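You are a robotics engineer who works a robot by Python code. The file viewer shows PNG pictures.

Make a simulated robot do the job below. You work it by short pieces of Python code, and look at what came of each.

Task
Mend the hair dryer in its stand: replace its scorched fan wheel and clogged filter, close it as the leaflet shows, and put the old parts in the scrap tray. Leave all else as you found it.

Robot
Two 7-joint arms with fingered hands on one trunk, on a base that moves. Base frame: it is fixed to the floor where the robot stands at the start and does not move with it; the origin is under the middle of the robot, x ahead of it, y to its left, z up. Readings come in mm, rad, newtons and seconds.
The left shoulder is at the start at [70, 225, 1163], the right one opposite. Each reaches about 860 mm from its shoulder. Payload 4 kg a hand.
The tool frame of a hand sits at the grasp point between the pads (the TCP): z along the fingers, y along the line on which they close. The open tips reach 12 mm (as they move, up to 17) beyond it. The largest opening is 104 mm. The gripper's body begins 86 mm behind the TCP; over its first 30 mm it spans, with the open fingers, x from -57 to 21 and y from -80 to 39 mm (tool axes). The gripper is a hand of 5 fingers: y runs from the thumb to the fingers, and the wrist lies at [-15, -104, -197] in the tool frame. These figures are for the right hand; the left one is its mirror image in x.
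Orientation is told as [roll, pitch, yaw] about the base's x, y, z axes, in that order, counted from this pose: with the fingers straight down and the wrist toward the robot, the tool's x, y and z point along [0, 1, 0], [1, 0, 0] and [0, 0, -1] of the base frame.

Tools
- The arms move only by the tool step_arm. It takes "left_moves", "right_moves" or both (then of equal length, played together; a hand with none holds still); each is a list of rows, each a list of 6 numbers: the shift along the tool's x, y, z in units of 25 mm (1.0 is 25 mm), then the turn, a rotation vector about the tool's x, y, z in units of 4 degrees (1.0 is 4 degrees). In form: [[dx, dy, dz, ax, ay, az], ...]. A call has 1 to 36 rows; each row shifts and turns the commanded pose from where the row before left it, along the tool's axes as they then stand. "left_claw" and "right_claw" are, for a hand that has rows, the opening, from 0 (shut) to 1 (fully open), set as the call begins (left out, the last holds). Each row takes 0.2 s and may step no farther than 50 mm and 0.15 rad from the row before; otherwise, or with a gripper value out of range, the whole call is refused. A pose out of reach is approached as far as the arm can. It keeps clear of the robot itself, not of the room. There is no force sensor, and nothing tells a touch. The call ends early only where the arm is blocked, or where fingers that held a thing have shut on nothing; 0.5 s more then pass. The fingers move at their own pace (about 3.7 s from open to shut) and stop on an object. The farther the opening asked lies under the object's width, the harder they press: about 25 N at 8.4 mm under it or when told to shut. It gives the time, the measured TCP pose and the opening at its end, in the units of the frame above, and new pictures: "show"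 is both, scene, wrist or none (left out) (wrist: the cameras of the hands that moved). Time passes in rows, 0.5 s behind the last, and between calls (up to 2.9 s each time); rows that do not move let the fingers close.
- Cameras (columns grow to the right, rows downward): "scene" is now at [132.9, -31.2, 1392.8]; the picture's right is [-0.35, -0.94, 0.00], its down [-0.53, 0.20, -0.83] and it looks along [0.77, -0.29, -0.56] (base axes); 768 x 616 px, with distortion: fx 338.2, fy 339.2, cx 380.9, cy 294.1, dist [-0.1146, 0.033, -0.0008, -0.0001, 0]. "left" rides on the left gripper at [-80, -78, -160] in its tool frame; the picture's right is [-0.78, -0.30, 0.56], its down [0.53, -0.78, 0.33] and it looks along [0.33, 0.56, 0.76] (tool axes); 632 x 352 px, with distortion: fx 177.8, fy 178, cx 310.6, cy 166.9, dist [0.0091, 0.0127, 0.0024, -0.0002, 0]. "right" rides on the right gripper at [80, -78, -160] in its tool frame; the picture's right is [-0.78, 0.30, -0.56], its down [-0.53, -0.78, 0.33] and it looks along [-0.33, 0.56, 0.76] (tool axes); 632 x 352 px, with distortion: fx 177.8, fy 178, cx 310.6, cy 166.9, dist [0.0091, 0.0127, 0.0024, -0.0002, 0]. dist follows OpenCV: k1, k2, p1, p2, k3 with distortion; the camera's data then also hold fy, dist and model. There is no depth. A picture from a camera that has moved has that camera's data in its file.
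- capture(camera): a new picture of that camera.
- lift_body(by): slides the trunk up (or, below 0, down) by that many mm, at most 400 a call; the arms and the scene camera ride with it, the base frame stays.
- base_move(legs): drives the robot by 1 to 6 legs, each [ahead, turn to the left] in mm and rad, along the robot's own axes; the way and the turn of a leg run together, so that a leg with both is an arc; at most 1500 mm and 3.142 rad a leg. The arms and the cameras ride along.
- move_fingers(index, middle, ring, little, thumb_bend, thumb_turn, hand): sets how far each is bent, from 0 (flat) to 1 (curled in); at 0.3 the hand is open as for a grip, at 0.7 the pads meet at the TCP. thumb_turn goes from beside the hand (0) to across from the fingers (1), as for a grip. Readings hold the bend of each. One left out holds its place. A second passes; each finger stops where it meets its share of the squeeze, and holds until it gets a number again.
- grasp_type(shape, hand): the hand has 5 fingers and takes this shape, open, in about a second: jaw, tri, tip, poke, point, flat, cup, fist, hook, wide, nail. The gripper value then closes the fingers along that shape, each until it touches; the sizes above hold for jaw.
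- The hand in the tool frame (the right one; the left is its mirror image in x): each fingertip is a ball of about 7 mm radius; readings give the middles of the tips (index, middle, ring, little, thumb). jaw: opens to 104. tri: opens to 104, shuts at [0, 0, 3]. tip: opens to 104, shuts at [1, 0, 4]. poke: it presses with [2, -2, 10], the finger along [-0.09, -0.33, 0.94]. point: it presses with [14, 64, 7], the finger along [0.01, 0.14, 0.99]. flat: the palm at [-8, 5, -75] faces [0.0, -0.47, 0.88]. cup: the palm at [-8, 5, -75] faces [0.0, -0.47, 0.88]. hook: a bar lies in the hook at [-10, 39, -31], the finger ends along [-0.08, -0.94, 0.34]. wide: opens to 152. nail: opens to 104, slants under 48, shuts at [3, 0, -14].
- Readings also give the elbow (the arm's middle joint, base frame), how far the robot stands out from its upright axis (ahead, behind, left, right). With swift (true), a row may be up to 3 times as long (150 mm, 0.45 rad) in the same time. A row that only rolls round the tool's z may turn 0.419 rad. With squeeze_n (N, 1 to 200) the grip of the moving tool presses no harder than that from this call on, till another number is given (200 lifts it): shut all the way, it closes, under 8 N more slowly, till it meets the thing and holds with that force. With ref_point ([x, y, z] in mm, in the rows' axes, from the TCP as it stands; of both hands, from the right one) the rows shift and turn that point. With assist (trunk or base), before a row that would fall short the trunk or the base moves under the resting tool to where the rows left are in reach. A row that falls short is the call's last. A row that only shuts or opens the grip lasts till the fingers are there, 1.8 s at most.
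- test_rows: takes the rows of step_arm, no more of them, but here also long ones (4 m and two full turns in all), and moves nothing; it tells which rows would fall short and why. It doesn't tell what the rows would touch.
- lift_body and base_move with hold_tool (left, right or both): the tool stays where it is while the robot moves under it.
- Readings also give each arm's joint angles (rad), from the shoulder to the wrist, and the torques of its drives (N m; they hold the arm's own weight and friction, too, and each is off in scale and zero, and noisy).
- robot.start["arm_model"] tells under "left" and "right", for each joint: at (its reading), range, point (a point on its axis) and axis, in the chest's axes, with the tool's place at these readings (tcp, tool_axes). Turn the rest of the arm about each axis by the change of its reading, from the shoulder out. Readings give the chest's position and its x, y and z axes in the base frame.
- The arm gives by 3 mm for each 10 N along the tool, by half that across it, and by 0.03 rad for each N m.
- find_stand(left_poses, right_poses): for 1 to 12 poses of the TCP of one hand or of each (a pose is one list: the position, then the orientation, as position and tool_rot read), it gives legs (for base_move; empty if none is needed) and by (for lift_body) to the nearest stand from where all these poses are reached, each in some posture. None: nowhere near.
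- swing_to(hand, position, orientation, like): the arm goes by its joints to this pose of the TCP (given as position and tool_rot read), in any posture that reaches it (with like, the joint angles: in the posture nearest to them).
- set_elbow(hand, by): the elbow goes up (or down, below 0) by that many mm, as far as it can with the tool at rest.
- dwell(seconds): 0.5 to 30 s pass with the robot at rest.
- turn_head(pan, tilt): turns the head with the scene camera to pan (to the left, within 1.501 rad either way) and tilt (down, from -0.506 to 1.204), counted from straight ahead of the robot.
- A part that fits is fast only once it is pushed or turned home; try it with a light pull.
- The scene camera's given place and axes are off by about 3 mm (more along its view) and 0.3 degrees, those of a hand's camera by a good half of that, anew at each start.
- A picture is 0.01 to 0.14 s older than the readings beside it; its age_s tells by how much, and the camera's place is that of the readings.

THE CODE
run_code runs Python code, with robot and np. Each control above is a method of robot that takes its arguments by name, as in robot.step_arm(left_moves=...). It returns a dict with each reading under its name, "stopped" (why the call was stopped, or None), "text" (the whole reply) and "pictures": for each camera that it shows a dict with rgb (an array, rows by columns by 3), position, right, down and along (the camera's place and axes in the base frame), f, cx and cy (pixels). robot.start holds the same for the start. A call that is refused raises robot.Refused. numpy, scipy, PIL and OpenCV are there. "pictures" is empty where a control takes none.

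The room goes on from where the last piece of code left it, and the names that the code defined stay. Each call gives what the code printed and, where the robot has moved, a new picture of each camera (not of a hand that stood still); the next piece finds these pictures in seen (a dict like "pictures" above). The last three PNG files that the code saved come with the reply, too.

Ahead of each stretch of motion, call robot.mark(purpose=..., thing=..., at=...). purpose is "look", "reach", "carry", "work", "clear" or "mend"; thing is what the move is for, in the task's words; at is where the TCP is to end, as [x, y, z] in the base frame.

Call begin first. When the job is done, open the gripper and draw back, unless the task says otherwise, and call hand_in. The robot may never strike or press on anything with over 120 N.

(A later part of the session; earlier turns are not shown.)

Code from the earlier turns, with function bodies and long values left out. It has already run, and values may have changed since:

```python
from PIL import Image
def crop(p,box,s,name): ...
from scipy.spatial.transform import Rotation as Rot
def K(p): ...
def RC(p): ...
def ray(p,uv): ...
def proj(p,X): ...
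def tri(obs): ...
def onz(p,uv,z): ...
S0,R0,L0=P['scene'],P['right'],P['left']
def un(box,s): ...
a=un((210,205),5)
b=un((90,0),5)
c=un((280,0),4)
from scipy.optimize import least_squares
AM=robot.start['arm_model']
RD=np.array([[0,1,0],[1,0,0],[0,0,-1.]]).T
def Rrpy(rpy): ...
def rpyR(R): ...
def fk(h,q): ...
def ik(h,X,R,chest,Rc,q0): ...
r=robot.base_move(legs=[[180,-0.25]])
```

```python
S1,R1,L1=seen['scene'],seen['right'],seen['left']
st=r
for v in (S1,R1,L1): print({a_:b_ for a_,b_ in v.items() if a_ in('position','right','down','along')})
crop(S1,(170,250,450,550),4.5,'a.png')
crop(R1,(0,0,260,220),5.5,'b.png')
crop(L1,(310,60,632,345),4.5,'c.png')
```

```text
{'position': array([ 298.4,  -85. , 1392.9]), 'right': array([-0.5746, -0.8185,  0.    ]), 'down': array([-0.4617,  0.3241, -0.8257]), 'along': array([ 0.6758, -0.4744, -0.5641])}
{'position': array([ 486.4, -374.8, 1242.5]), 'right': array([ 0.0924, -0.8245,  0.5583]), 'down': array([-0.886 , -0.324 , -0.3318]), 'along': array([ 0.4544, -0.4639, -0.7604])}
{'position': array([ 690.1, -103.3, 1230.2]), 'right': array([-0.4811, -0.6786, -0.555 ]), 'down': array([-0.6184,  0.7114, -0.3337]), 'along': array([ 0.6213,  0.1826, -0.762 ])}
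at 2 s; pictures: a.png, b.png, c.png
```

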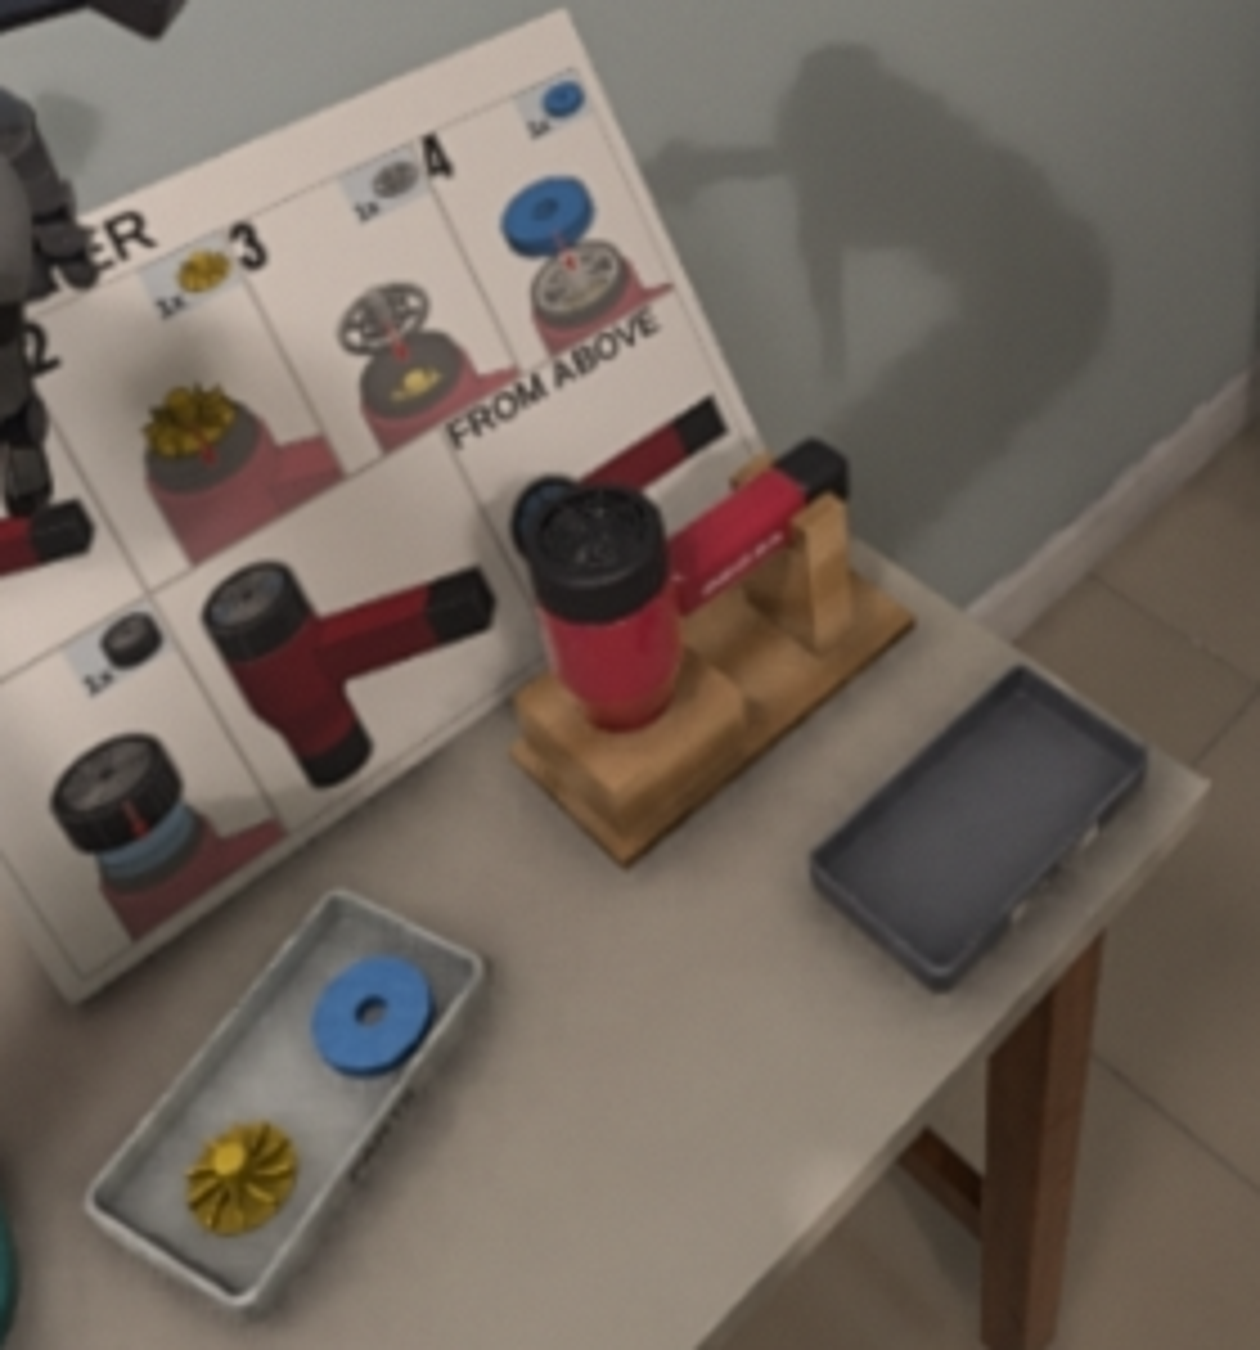

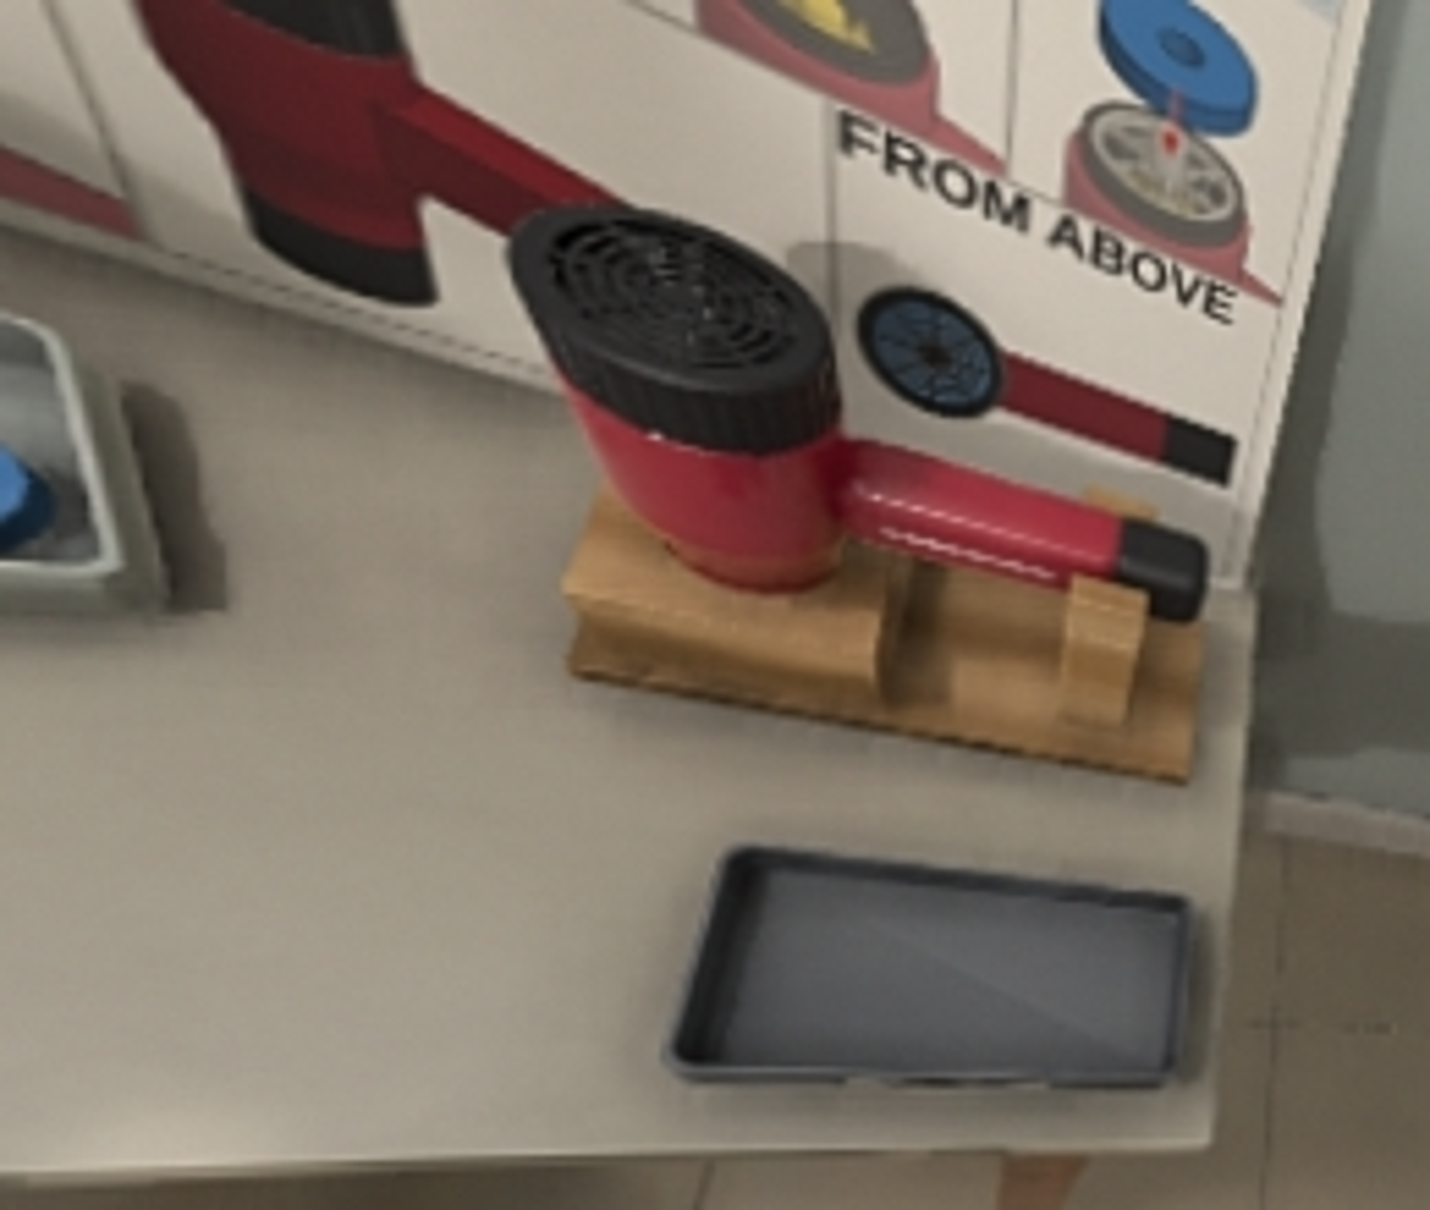

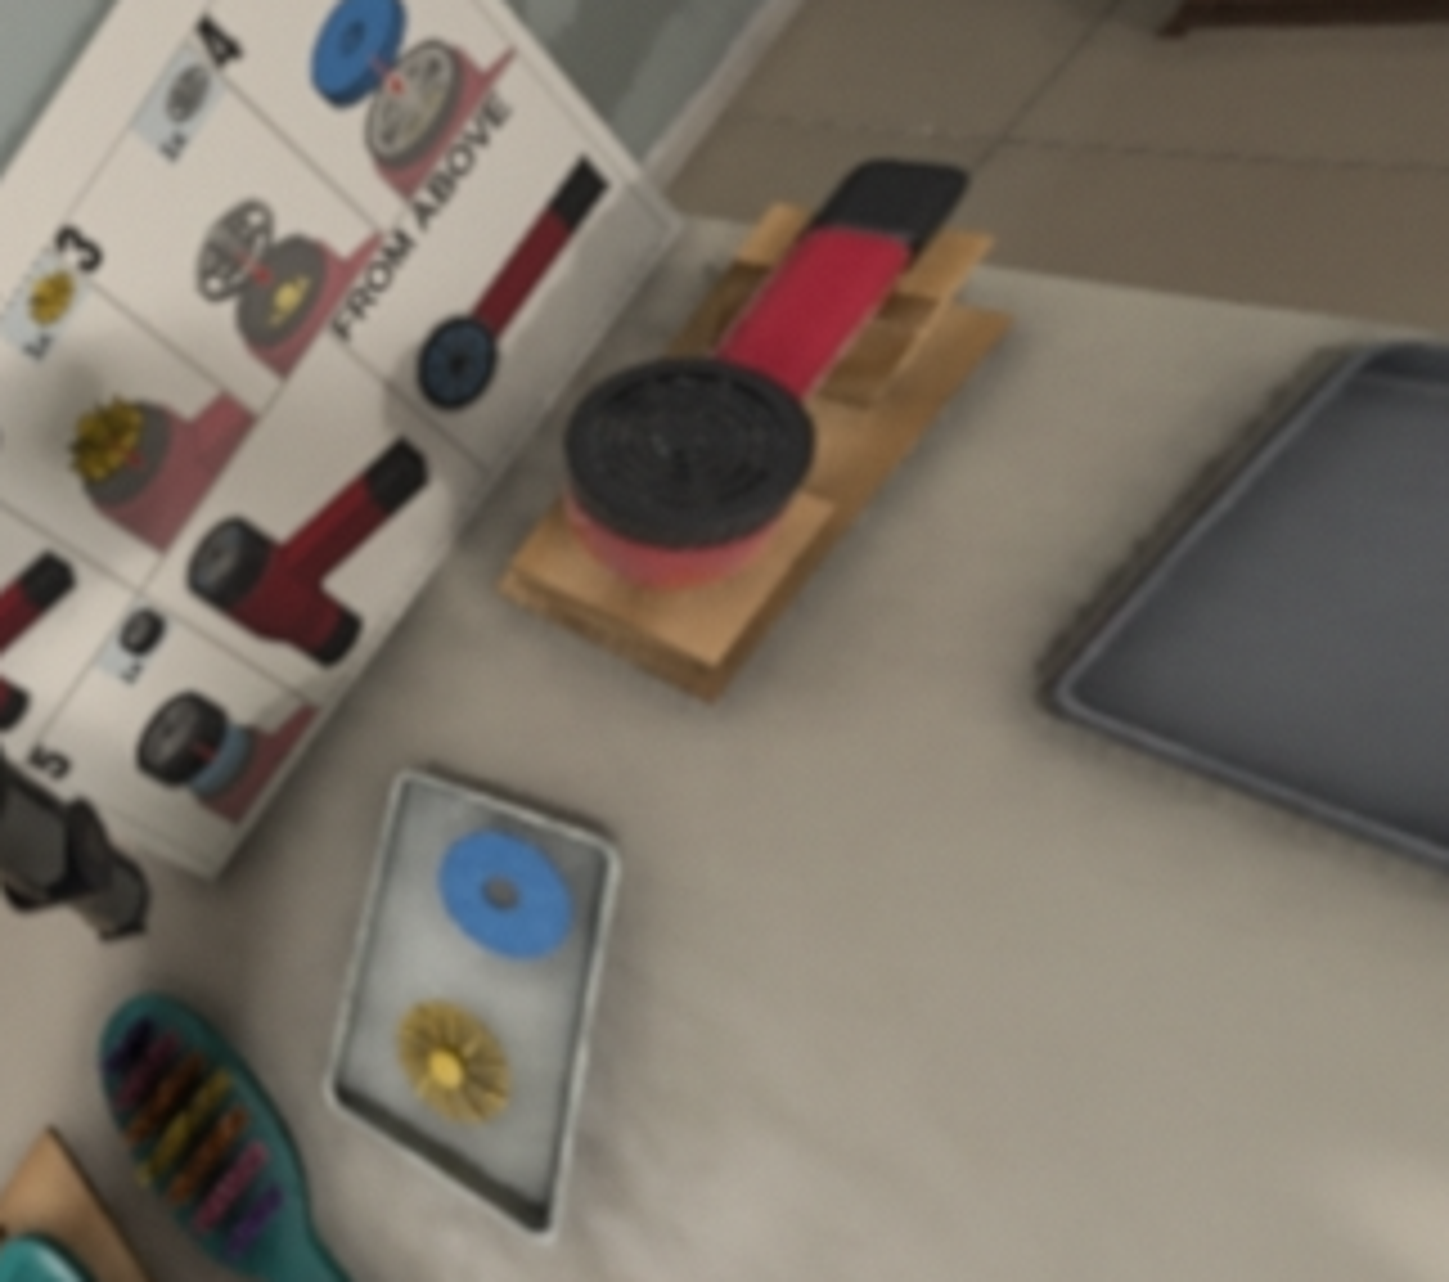

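```python
a1=un((170,250),4.5);b1=un((0,0),5.5);c1=un((310,60),4.5)
PIC={'S0':(S0,'s'),'R0':(R0,'r'),'L0':(L0,'l'),'S1':(S1,'s'),'R1':(R1,'r'),'L1':(L1,'l')}
OBS={
'filter hole':{'S0':a(507,887),'R0':b(438,461),'L0':c(617,594),'S1':a1(371,1011),'L1':c1(499,892)},
'fan hub':{'S0':a(374,967),'R0':b(226,383),'L0':c(537,694),'S1':a1(229,1157),'L1':c1(446,1071)},
'stand FL':{'S0':a(746,826),'R0':b(673,614),'L0':c(843,461),'S1':a1(626,866),'R1':b1(569,672),'L1':c1(712,703)},
'stand FR':{'S0':a(1045,680),'R0':b(978,745),'S1':a1(915,624),'R1':b1(1188,782)},
'leaflet BL':{'S0':a(263,842),'R0':b(318,240),'L0':c(379,606),'S1':a1(78,1002),'L1':c1(213,878)},
'leaflet TR':{'S0':a(808,66),'R0':b(1284,205),'S1':a1(566,7)},
'cap top':{'S0':a(759,508),'R0':b(852,418),'L0':c(940,88),'S1':a1(593,531),'R1':b1(677,294),'L1':c1(682,446)},
'table corner':{'S0':a(1298,860),'S1':a1(1209,782),'R1':b1(1212,1141)},
'above ctr':{'L0':c(712,176),'R1':b1(933,353),'L1':c1(457,362)},
'tray BL':{'S1':a1(814,860),'R1':b1(735,849),'L1':c1(1058,697),'R0':b(742,737),'S0':a(908,850)},
'tray FL':{'S1':a1(940,980),'R1':b1(671,1066),'R0':b(688,870),'S0':a(1008,955)},
'box FR':{'S0':a(605,870),'R0':b(527,531),'L0':c(720,553),'S1':a1(482,964),'R1':b1(116,567),'L1':c1(616,850)},
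'box FL':{'S0':a(367,1075),'R0':b(75,425),'L0':c(586,787),'S1':a1(241,1303),'L1':c1(549,1234)},
'box BL':{'S0':a(259,978),'R0':b(107,285),'L0':c(441,718),'S1':a1(90,1201),'L1':c1(330,1093)},
'box BR':{'S0':a(497,799),'L0':c(557,520),'S1':a1(335,893),'L1':c1(403,775)},
}
CAL={'s':np.zeros(6),'r':np.zeros(6),'l':np.zeros(6)}
def adj(p,d,e=None):
    R=RC(p);u,_,vt=np.linalg.svd(R);R=u@vt
    pos=np.array(p['position'])+R@d[:3];R=R@Rot.from_rotvec(d[3:]).as_matrix()
    if e is not None: pos=pos+e[:3];R=Rot.from_rotvec(e[3:]).as_matrix()@R
    q=dict(p);q.update(position=pos,right=R[:,0],down=R[:,1],along=R[:,2]);return q
def bundle():
    names=list(OBS);pn=list(PIC)
    X0=np.array([tri([(PIC[k][0],uv) for k,uv in OBS[n].items()])[0] for n in names])
    sg={'s':np.r_[2.5,2.5,4,[.005]*3],'r':np.r_[1.5,1.5,2.2,[.003]*3],'l':np.r_[1.5,1.5,2.2,[.003]*3]}
    se=np.r_[[.8]*3,[.0012]*3]
    def unpack(x):
        cal={k:x[6*i:6*i+6]*sg[k] for i,k in enumerate('srl')}
        E={k:x[18+6*i:24+6*i]*se for i,k in enumerate(pn)}
        return cal,E,x[18+6*len(pn):].reshape(-1,3)
    def f(x):
        cal,E,X=unpack(x);ps={k:adj(PIC[k][0],cal[PIC[k][1]],E[k]) for k in pn}
        res=[(proj(ps[k],X[i])[0]-uv)/0.4 for i,n in enumerate(names) for k,uv in OBS[n].items()]
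        return np.r_[np.concatenate(res),x[:18+6*len(pn)]]
    s=least_squares(f,np.r_[np.zeros(18+6*len(pn)),X0.ravel()],loss='soft_l1',f_scale=2)
    cal,E,X=unpack(s.x)
    print('rms px',np.sqrt(np.mean(s.fun[:-(18+6*len(pn))]**2))*.4)
    for k in cal: print(k,cal[k][:3].round(1),np.degrees(cal[k][3:]).round(2))
    for k in E: print(k,E[k][:3].round(1),np.degrees(E[k][3:]).round(2))
    for n,x in zip(names,X): print(n,x.round(1))
    return cal,E,dict(zip(names,X))
CAL,E,XW=bundle()
```

```text
rms px 0.4197216314126193
s [-0.4  0.1 -3.7] [-0.12 -0.24  0.36]
r [ 0.1 -0.1  2.9] [0.08 0.26 0.09]
l [-0.1  0.4 -1.7] [-0.25  0.2   0.05]
S0 [-0.3  0.   0.5] [ 0.02 -0.01 -0.02]
R0 [-0.  -0.5 -0.5] [-0.03  0.01 -0.05]
L0 [ 0.3  0.2 -0. ] [-0.03  0.02  0.01]
S1 [ 0.2  0.  -0.4] [0.01 0.   0.02]
R1 [0.3 0.3 0.2] [ 0.   -0.05  0.03]
L1 [-0.6 -0.   0.2] [ 0.03  0.02 -0.01]
filter hole [691.  -57.8 774.9]
fan hub [657.4   8.1 784.8]
stand FL [ 698.6 -178.4  764.3]
stand FR [ 743.1 -367.4  762.2]
leaflet BL [769.4  51.1 766.7]
leaflet TR [1005.3 -326.6 1026. ]
cap top [ 749.9 -211.5  919.2]
table corner [ 580.9 -427.9  760.3]
above ctr [ 863.  -224.8  820.1]
tray BL [ 645.  -246.3  779.3]
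tray FL [ 567.7 -262.6  777.4]
box FR [ 680.5 -105.5  780.5]
box FL [604.6  18.7 781.5]
box BL [672.8  59.4 780. ]
box BR [748.5 -62.3 778.7]
at 2 s; pictures: none, as the robot has not moved
```

```python
from PIL import ImageDraw
def cp(p,k): return adj(p,CAL[k])
def circ(c,r,n=90,R=None):
    t=np.linspace(0,2*np.pi,n);v=np.c_[r*np.cos(t),r*np.sin(t),0*t]
    return np.array(c,float)+(v if R is None else v@R.T)
def view(p,ctr,half,curves=(),size=660,gamma=1.0):
    uv=proj(p,ctr)[0] if len(ctr)==3 else ctr
    x0,y0=int(round(uv[0]-half)),int(round(uv[1]-half));s=size/(2*half)
    rgb=(255*(p['rgb']/255.)**gamma).astype(np.uint8)
    im=Image.fromarray(rgb).crop((x0,y0,x0+2*half,y0+2*half)).resize((size,size),Image.BICUBIC)
    d=ImageDraw.Draw(im);cols=['lime','cyan','magenta','orange','white','red','yellow']
    for i,cv in enumerate(curves):
        q=(proj(p,cv)-[x0,y0]+.5)*s
        for x,y in q: d.ellipse((x-1,y-1,x+1,y+1),fill=cols[i%7])
    d.text((3,3),f'x0={x0} y0={y0} s={s:.2f}',fill='yellow')
    return im
def sheet(ims,name,cols=3):
    w,h=ims[0].size;cols=min(cols,len(ims));rows=-(-len(ims)//cols);o=Image.new('RGB',(w*cols,h*rows))
    for i,m in enumerate(ims): o.paste(m,((i%cols)*w,(i//cols)*h))
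    o.save(name)
s1,r1,l1=[adj(PIC[k][0],CAL[PIC[k][1]],E[k]) for k in('S1','R1','L1')]
s0,r0,l0=[adj(PIC[k][0],CAL[PIC[k][1]],E[k]) for k in('S0','R0','L0')]
C=np.array([749.9,-211.5])
cv=[circ([*C,919],33),circ([*C,893],33)]
sheet([view(p,[*C,905],45,cv,600,0.6) for p in(s1,r1,l1,s0,r0,l0)],'a.png')
cv=[circ([691,-57.8,774],25),circ([691,-57.8,765],25),circ([657.4,8.1,785],6,30),circ([657.4,8.1,766],22)]
sheet([view(p,[675,-25,775],45,cv,750,0.8) for p in(s1,l1,r0,l0)],'b.png',2)
```

```text
at 2 s; pictures: a.png, b.png
```

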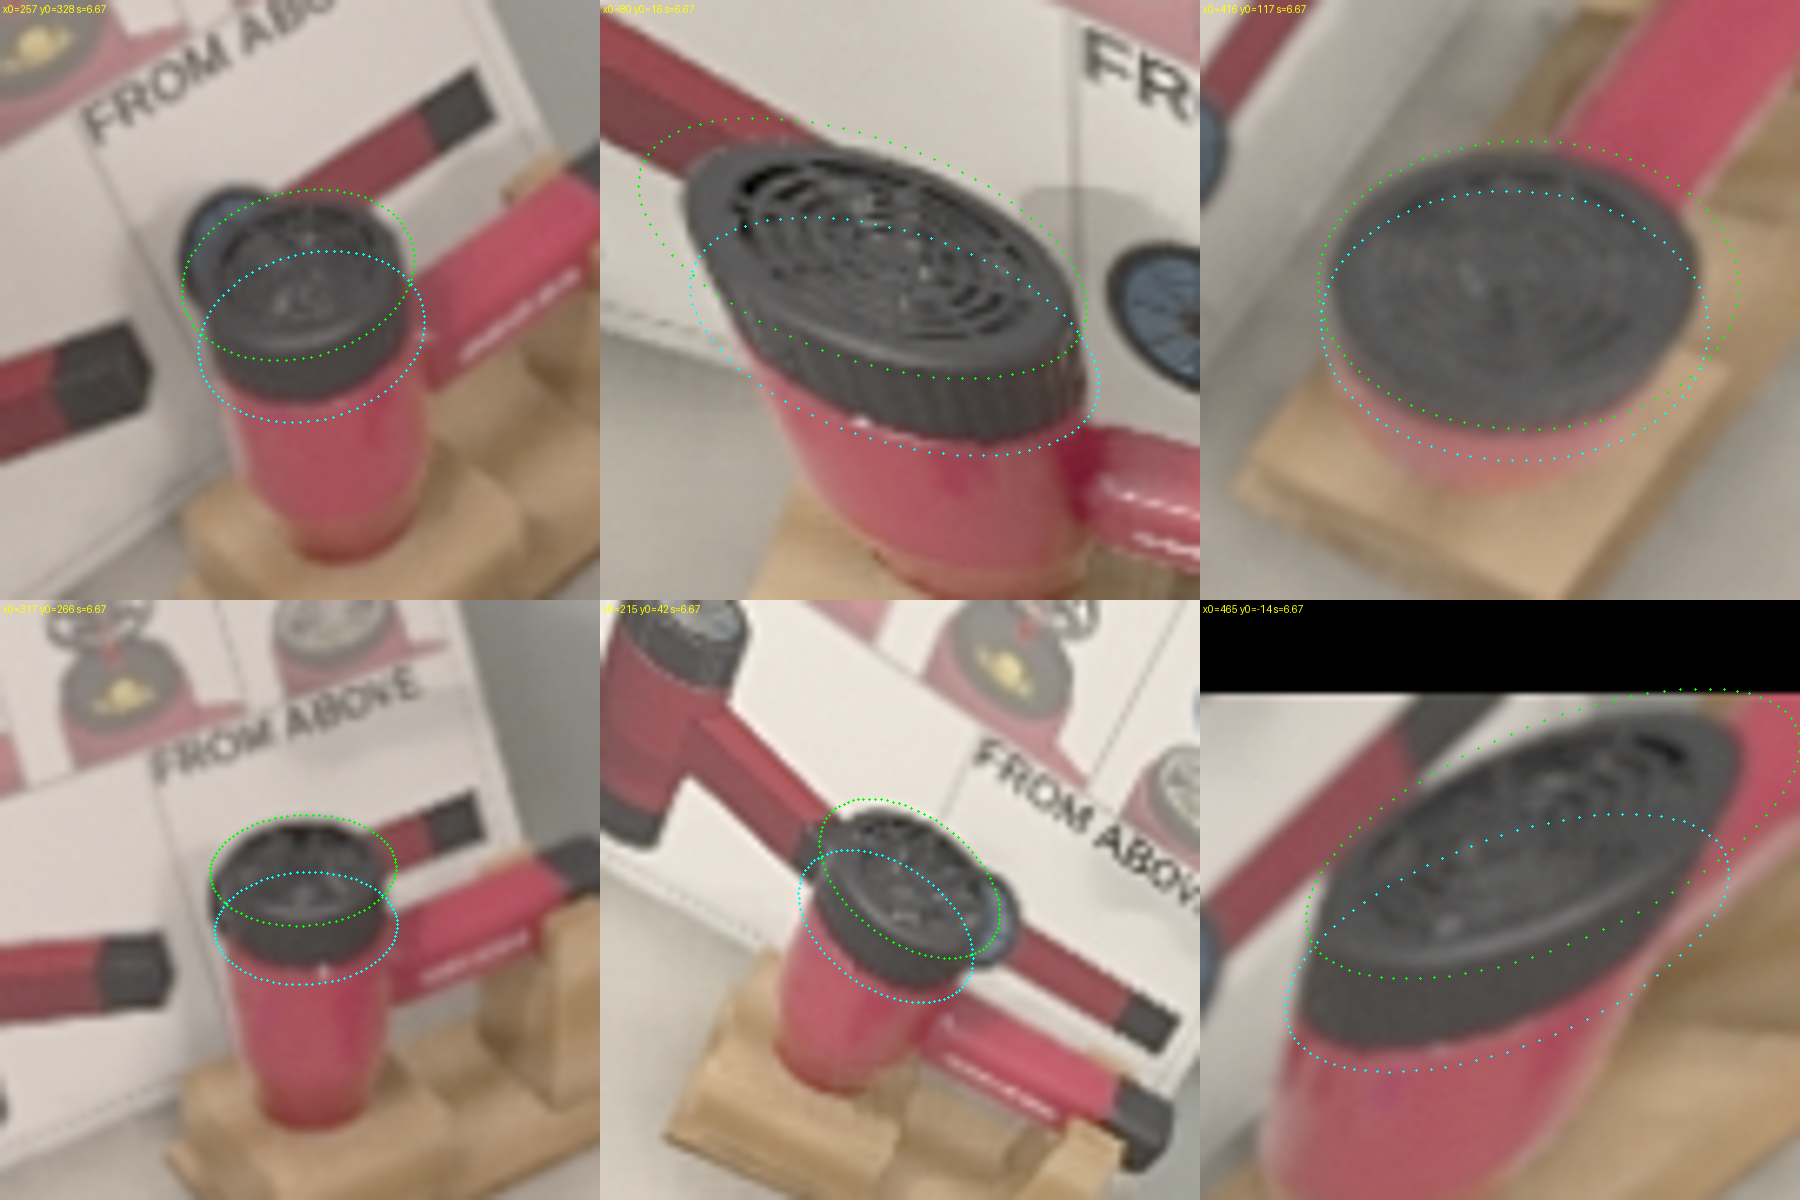

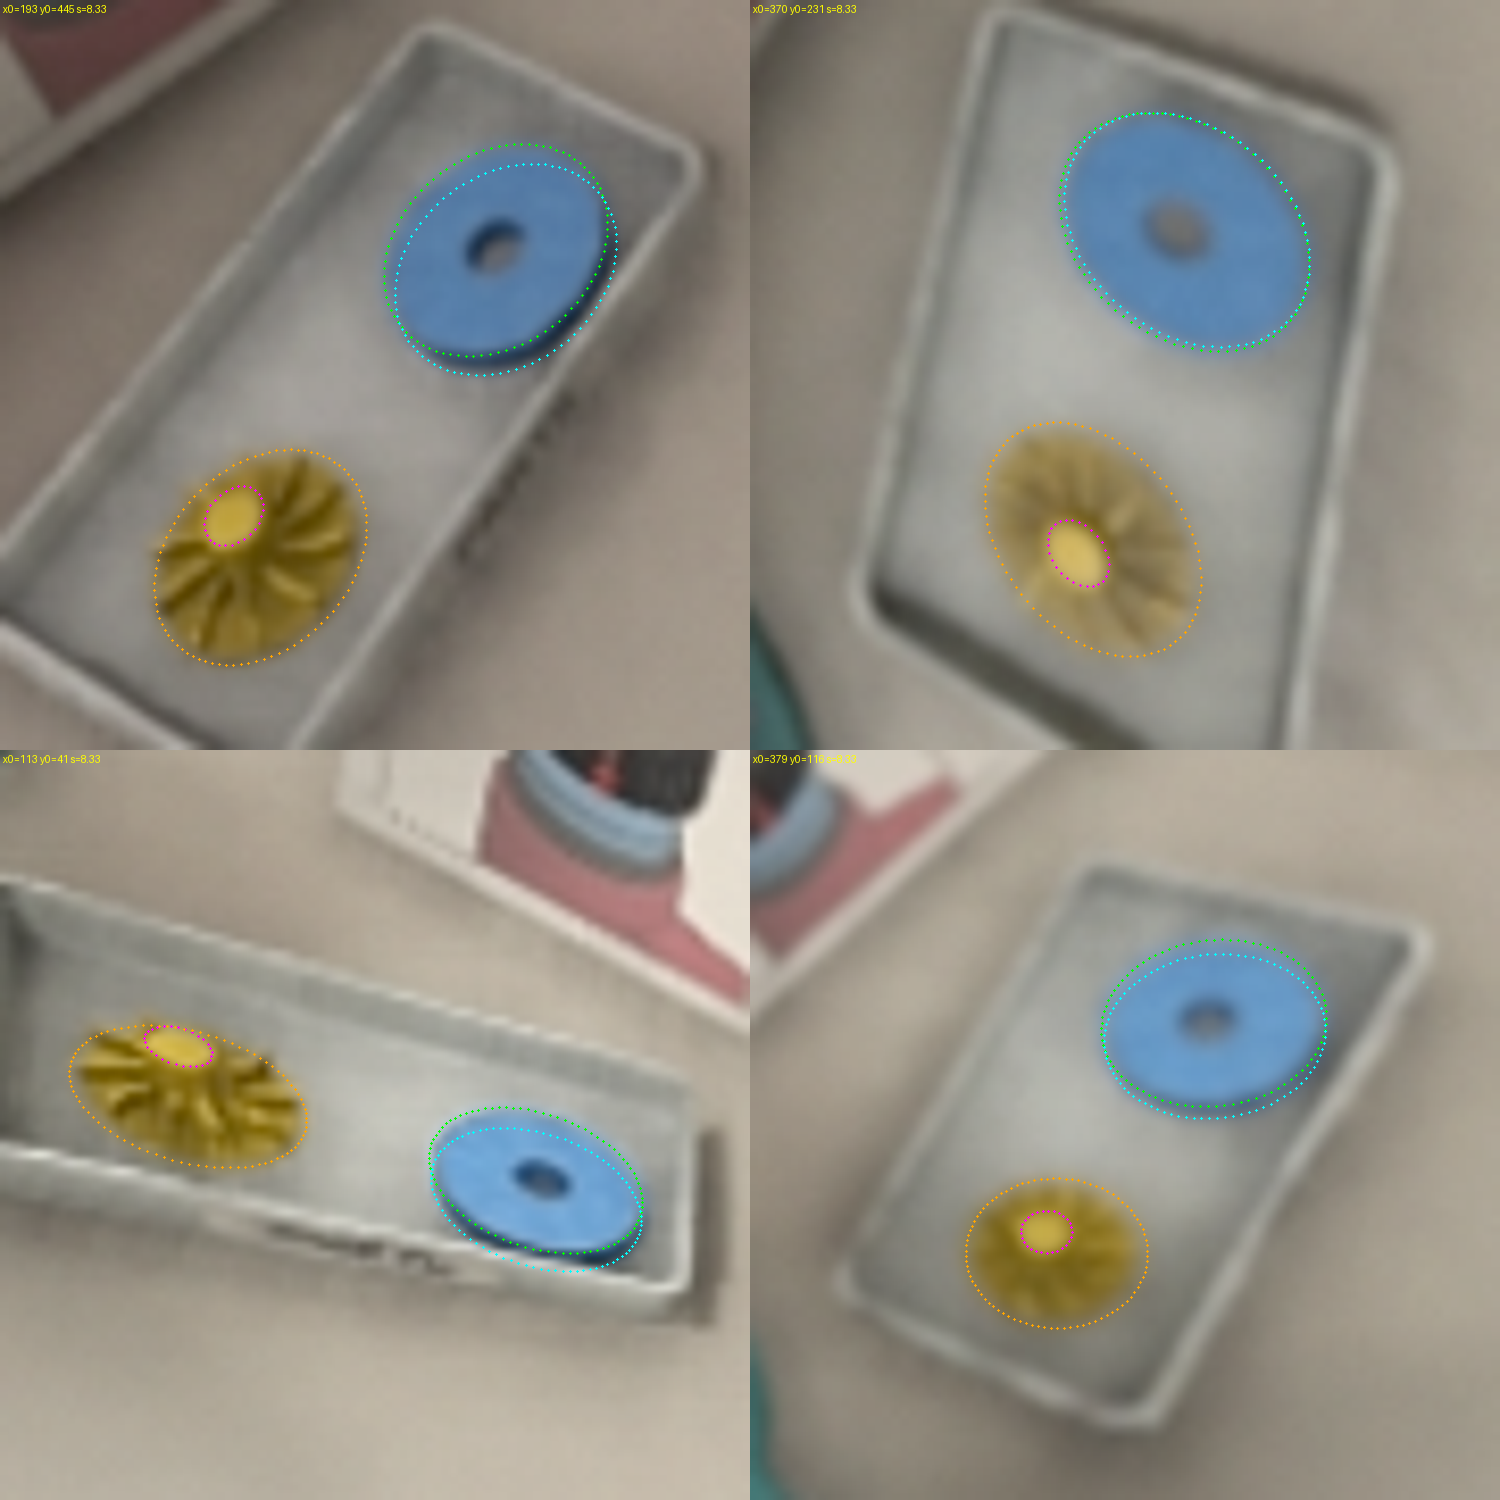

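```python
from scipy.ndimage import map_coordinates, gaussian_filter1d
from scipy.spatial import ConvexHull
def hull2d(p,circles):
    q=proj(p,np.vstack(circles));return q[ConvexHull(q).vertices]
def resample(H,n):
    Hc=np.vstack([H,H[:1]]);s=np.r_[0,np.cumsum(np.linalg.norm(np.diff(Hc,axis=0),axis=1))]
    t=np.linspace(0,s[-1],n,endpoint=False);q=np.c_[np.interp(t,s,Hc[:,0]),np.interp(t,s,Hc[:,1])]
    tg=np.roll(q,-1,0)-np.roll(q,1,0);nn=np.c_[tg[:,1],-tg[:,0]];nn/=np.linalg.norm(nn,axis=1)[:,None]
    if np.mean(np.sum(nn*(q-q.mean(0)),1))<0: nn=-nn
    return q,nn
def edges(F,H,rng=3,n=72,thr=6):
    # F rises going outward over the edge
    q,nn=resample(H,n);t=np.arange(-rng-1,rng+1.01,0.1);out=[]
    for x,d in zip(q,nn):
        s=x+t[:,None]*d
        if s.min()<0 or s[:,0].max()>F.shape[1]-1 or s[:,1].max()>F.shape[0]-1: continue
        v=map_coordinates(F,[s[:,1],s[:,0]],order=1);g=gaussian_filter1d(v,6,order=1,mode='nearest')*10
        g[np.abs(t)>rng]=-1e9;i=np.argmax(g)
        if g[i]>thr and abs(t[i])<rng-0.15: out.append(s[i])
    return np.array(out).reshape(-1,2)
def sdist(H,pts):
    e=ConvexHull(H).equations;return (pts@e[:,:2].T+e[:,2]).max(1)
def fit_sil(model,x0,views,feat,free=None,rngs=(4,2.5,1.5),thr=6,masks=None):
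    x=np.array(x0,float);free=list(range(len(x))) if free is None else list(free)
    for rg in rngs:
        Es=[edges(feat(p['rgb'].astype(float)),hull2d(p,model(x)),rg,thr=thr) for p in views]
        if masks: Es=[e if m is None else e[m(e)] for e,m in zip(Es,masks)]
        def f(y):
            xx=x.copy();xx[free]=y;return np.concatenate([sdist(hull2d(p,model(xx)),e) for p,e in zip(views,Es) if len(e)])
        s=least_squares(f,x[free],loss='cauchy',f_scale=0.4,diff_step=None,x_scale=1.0,jac='3-point');x[free]=s.x
    print('fit',x.round(2),'n',[len(e) for e in Es],'med',np.median(np.abs(s.fun)).round(2))
    return x,Es
capm=lambda x:[circ([x[0],x[1],x[2]],x[4]-1.5),circ([x[0],x[1],x[2]-1.5],x[4]),circ([x[0],x[1],x[3]],x[4])]
xc,_=fit_sil(capm,[750,-211.5,917,893,30],[s1,r1,l1,s0,r0,l0],lambda I:I[...,0])
xc,_=fit_sil(capm,xc,[s1,r1,l1],lambda I:I[...,0])
sheet([view(p,[*C,905],45,capm(xc),600,0.6) for p in(s1,r1,l1)],'a.png')
film=lambda x:[circ([x[0],x[1],x[2]],x[4]),circ([x[0],x[1],x[3]],x[4])]
xf,_=fit_sil(film,[691,-57.8,774,766,25],[s1,l1,s0,r0,l0],lambda I:255*(I[...,0]-I[...,2])/(I.sum(2)+30),thr=3)
```

```text
fit [ 752.26 -212.15  918.28  893.59   29.76] n [59, 70, 72, 63, 62, 67] med 0.21
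fit [ 752.09 -212.45  917.73  892.87   29.68] n [61, 71, 72] med 0.29
fit [690.72 -58.08 773.8  768.27  24.47] n [72, 72, 72, 72, 72] med 0.1
at 2 s; pictures: a.png
```

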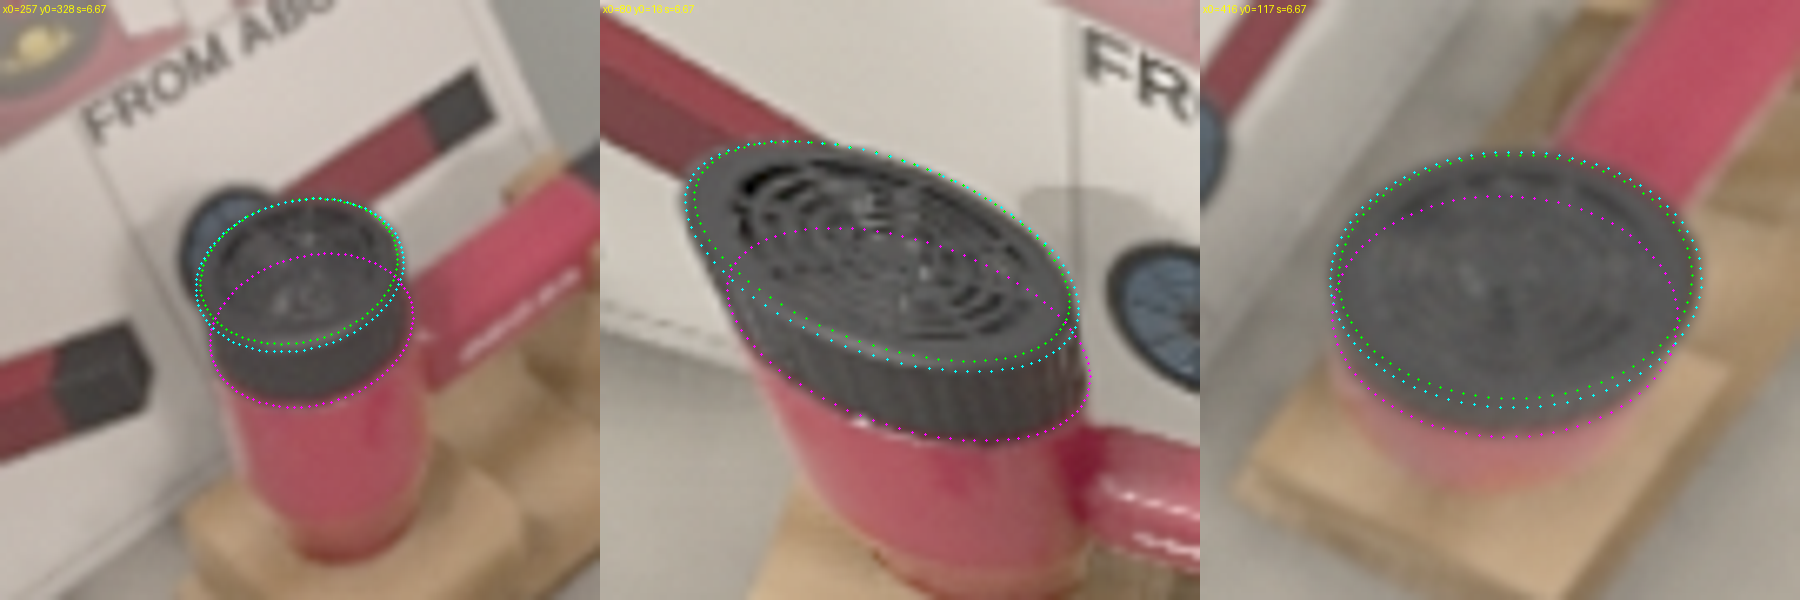

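```python
from scipy.spatial.transform import Slerp
C=np.array([752.1,-212.3])
def meas(h,s=None):
    s=st if s is None else s
    return np.array(s[h+'_position'],float),Rrpy(s[h+'_tool_rot'])
CMD={h:meas(h) for h in('left','right')}
def Y(yaw): return Rrpy([0,0,yaw])
def plan(h,wps,R=None,vmax=30,vend=8,v0=10,acc=8,rad=30,rot_span=(0,0.85),n=None,start=None):
    p0,Rs=CMD[h] if start is None else start
    R=Rs if R is None else R
    W=[p0]+[np.array(w,float) for w in wps];pts=[W[0]]
    for i in range(1,len(W)-1):
        u=W[i-1]-W[i];v=W[i+1]-W[i];ra=rad[i-1] if np.ndim(rad) else rad
        A=W[i]+u*min(ra/np.linalg.norm(u),.5);B=W[i]+v*min(ra/np.linalg.norm(v),.5)
        pts+=[(1-t)**2*A+2*t*(1-t)*W[i]+t*t*B for t in np.linspace(0,1,12)]
    pts=np.array(pts+[W[-1]]);s=np.r_[0,np.cumsum(np.linalg.norm(np.diff(pts,axis=0),axis=1)+1e-9)];L=s[-1]
    ang=Rot.from_matrix(Rs.T@R).magnitude()
    N=max(1,int(np.ceil(1.5*ang/0.13/(rot_span[1]-rot_span[0]))))
    def prof(N): i=np.arange(N);return np.minimum(vmax,np.minimum(v0+acc*i,vend+acc*(N-1-i)))
    while prof(N).sum()<L-1e-6: N+=1
    if n: N=max(n,N)
    v=prof(N);ss=np.cumsum(v)/v.sum()*L;sl=Slerp([0,1],Rot.from_matrix([Rs,R]));out=[]
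    for i,x in enumerate(ss):
        t=np.clip(((i+1)/N-rot_span[0])/(rot_span[1]-rot_span[0]),0,1);t=t*t*(3-2*t)
        out.append((np.array([np.interp(x,s,pts[:,k]) for k in range(3)]),sl(t).as_matrix()))
    return out
def rows(h,poses):
    p,R=CMD[h];o=[]
    for q,Q in poses:
        o.append([float(x) for x in np.r_[R.T@(q-p)/25,np.degrees(Rot.from_matrix(R.T@Q).as_rotvec())/4]]);p,R=q,Q
    return o
def report(h):
    p,R=meas(h)
    print(h,'t',st['time_s'],'pos',p,'err',(p-CMD[h][0]).round(1),'rot',st[h+'_tool_rot'],'w',st[h+'_width'],'stopped',st['stopped'])
    print('  tips',st[h+'_fingertips'],'bend',st[h+'_bend']);print('  q',st[h+'_joint angles'],'tq',st[h+'_joint torques'],'elbow',st[h+'_elbow'])
LOG=[]
def go(h,poses,claw=None,quiet=False,**kw):
    global st
    k={h+'_moves':rows(h,poses)}
    if claw is not None: k[h+'_claw']=claw
    st=robot.step_arm(**k,**kw);CMD[h]=poses[-1];LOG.append((h,CMD[h],st))
    if not quiet or st['stopped']: report(h)
    if st['stopped']: CMD[h]=meas(h)
    return st
ps=plan('right',[[752,-212,1010],[752,-212,965]],Y(0.5))
print(len(ps),robot.test_rows(right_moves=rows('right',ps))['text'])
chest=np.array(st['chest position']);Rc=np.array(st['chest axes']).T
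q0=np.array(st['right_joint angles'])
for tgt in ([750,-214,985],[720,-260,1010]):
    q1,e,el=ik('right',tgt,Y(0.5),chest,Rc,np.array([0.9,0.6,-0.8,1.6,0.9,-1.3,0]));print(q1.round(2),e,el.round())
    for t in np.linspace(0,1,9):
        x,R_,pp=fk('right',q0+(q1-q0)*t);print((Rc@x+chest).round(),rpyR(Rc@R_).round(2),(Rc@(x+R_@[80,-78,-160])+chest).round())
```

```text
16 right hand would fall short: row 13, 14, 16 (row 13: joint 1, 2 at its end (1 is at the shoulder); short by 22.0 mm and 0.017 rad; another posture of the arm reaches the last pose; with assist the robot looks for a place from which the rows are in reach)
right fingertips at the last pose, as now bent (base frame): [[800.0, -180.0, 962.0], [810.0, -194.0, 961.0], [818.0, -209.0, 965.0], [823.0, -223.0, 984.0], [701.0, -241.0, 963.0]]
[ 1.1   0.36 -0.8   1.59  0.97 -1.47  0.14] 0.0005660130050936737 [ 440. -430. 1033.]
[ 544. -473. 1083.] [ 0.   -0.   -0.25] [ 488. -376. 1243.]
[ 541. -519. 1072.] [ 0.07 -0.04 -0.31] [ 482. -428. 1233.]
[ 548. -542. 1043.] [ 0.14 -0.05 -0.33] [ 484. -461. 1209.]
[ 568. -540. 1007.] [ 0.2  -0.04 -0.3 ] [ 501. -471. 1177.]
[ 603. -511.  973.] [ 0.25 -0.02 -0.21] [ 531. -455. 1146.]
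[ 646. -458.  952.] [ 0.26 -0.02 -0.08] [ 568. -415. 1126.]
[ 690. -386.  947.] [ 0.23 -0.02  0.09] [ 606. -352. 1120.]
[ 727. -303.  959.] [ 0.14 -0.02  0.29] [ 633. -272. 1128.]
[ 750. -214.  985.] [-0.  -0.   0.5] [ 643. -181. 1145.]
[ 1.1   0.5  -0.74  1.7   1.07 -1.52  0.12] 0.0004900591569183197 [ 415. -466. 1041.]
[ 544. -473. 1083.] [ 0.   -0.   -0.25] [ 488. -376. 1243.]
[ 538. -514. 1074.] [ 0.06 -0.04 -0.3 ] [ 479. -421. 1236.]
[ 541. -534. 1052.] [ 0.12 -0.04 -0.31] [ 479. -451. 1217.]
[ 557. -533. 1023.] [ 0.17 -0.03 -0.27] [ 490. -461. 1191.]
[ 585. -509.  996.] [ 0.21 -0.02 -0.18] [ 513. -450. 1167.]
[ 622. -466.  979.] [ 0.22 -0.02 -0.05] [ 543. -419. 1151.]
[ 661. -406.  976.] [ 0.2  -0.02  0.11] [ 575. -368. 1147.]
[ 696. -336.  987.] [ 0.12 -0.02  0.3 ] [ 600. -303. 1154.]
[ 720. -260. 1010.] [-0.  -0.   0.5] [ 613. -227. 1170.]
at 2 s; pictures: scene
```

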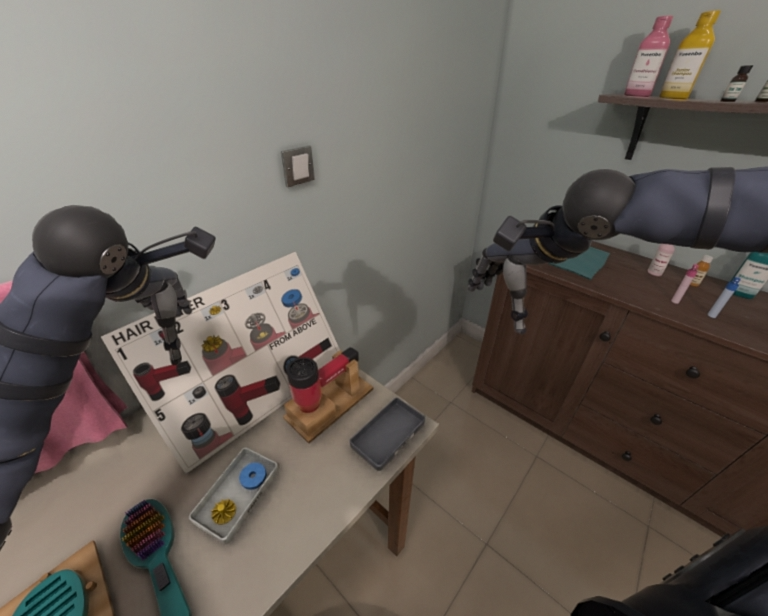

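```python
robot.mark(purpose='reach',thing='hair dryer cap',at=[752,-212,910])
robot.grasp_type(shape='tri',hand='right')
tgt=[740,-235,990]
q1,e,el=ik('right',tgt,Y(0.5),chest,Rc,np.array([0.9,0.65,-0.75,1.6,0.9,-1.3,0]))
st=robot.swing_to(hand='right',position=tgt,orientation=[0,0,0.5],like=[float(x) for x in q1])
CMD['right']=(np.array(tgt,float),Y(0.5));report('right');print(st['chest position'],st['left_position'])
```

```text
right t 6.8 pos [ 739.7 -235.5  990.3] err [-0.3 -0.5  0.3] rot [0.004, 0.002, 0.495] w 102.0 stopped None
  tips [[9.3, 58.0, 2.8], [-9.0, 59.0, 3.8], [-25.0, -6.8, -55.0], [-36.0, -8.9, -61.0], [0.3, -60.1, 1.8]] bend [0.31, 0.3, 0.95, 0.96, 0.3, 0.97]
  q [1.084, 0.414, -0.77, 1.63, 1.002, -1.487, 0.12] tq [16.31, 0.54, 4.87, 3.43, 0.02, 0.67, -0.02] elbow [431.5, -441.7, 1030.4]
[178.3, -23.6, 1162.6] [784.2, -46.6, 1067.9]
at 7 s; pictures: scene, right
```

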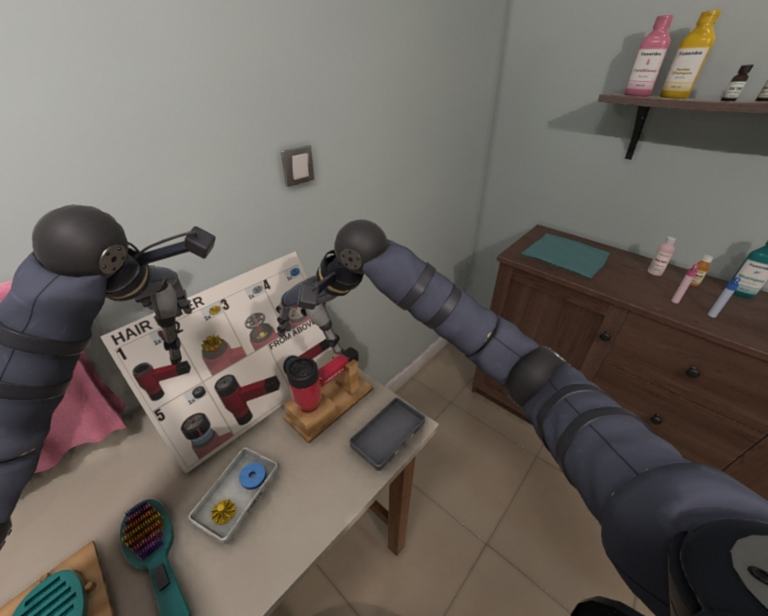

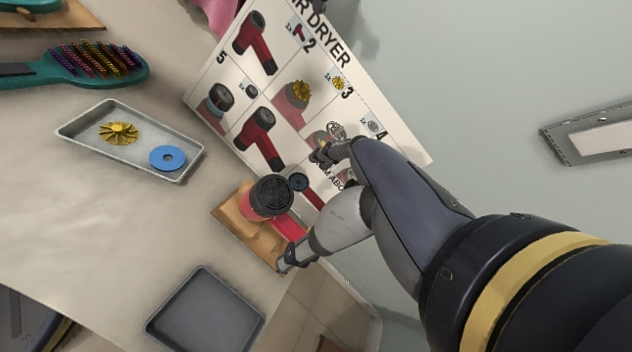

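```python
R2=seen['right'];S2=seen['scene'];r2=cp(R2,'r')
x_,_=fit_sil(capm,xc,[r2],lambda I:I[...,0],free=[0,1,4])
x_,_=fit_sil(film,xf,[r2],lambda I:255*(I[...,0]-I[...,2])/(I.sum(2)+30),free=[0,1,4],thr=3)
p,R=meas('right');tips=p+np.array(st['right_fingertips'])@R.T
sheet([view(r2,[*C,905],45,capm(xc)+[tips],700,0.6),view(cp(S2,'s'),p,45,[tips],700,0.6)],'a.png')
im=Image.fromarray(R2['rgb']).crop((170,0,420,220)).resize((1500,1320),Image.BICUBIC).rotate(45,Image.BICUBIC);im.save('b.png')
crop(R2,(45,85,225,195),8,'c.png')
```

```text
fit [ 751.4  -213.3   917.73  892.87   29.9 ] n [68] med 0.11
fit [690.27 -59.75 773.8  768.27  24.52] n [72] med 0.09
at 7 s; pictures: a.png, b.png, c.png
```

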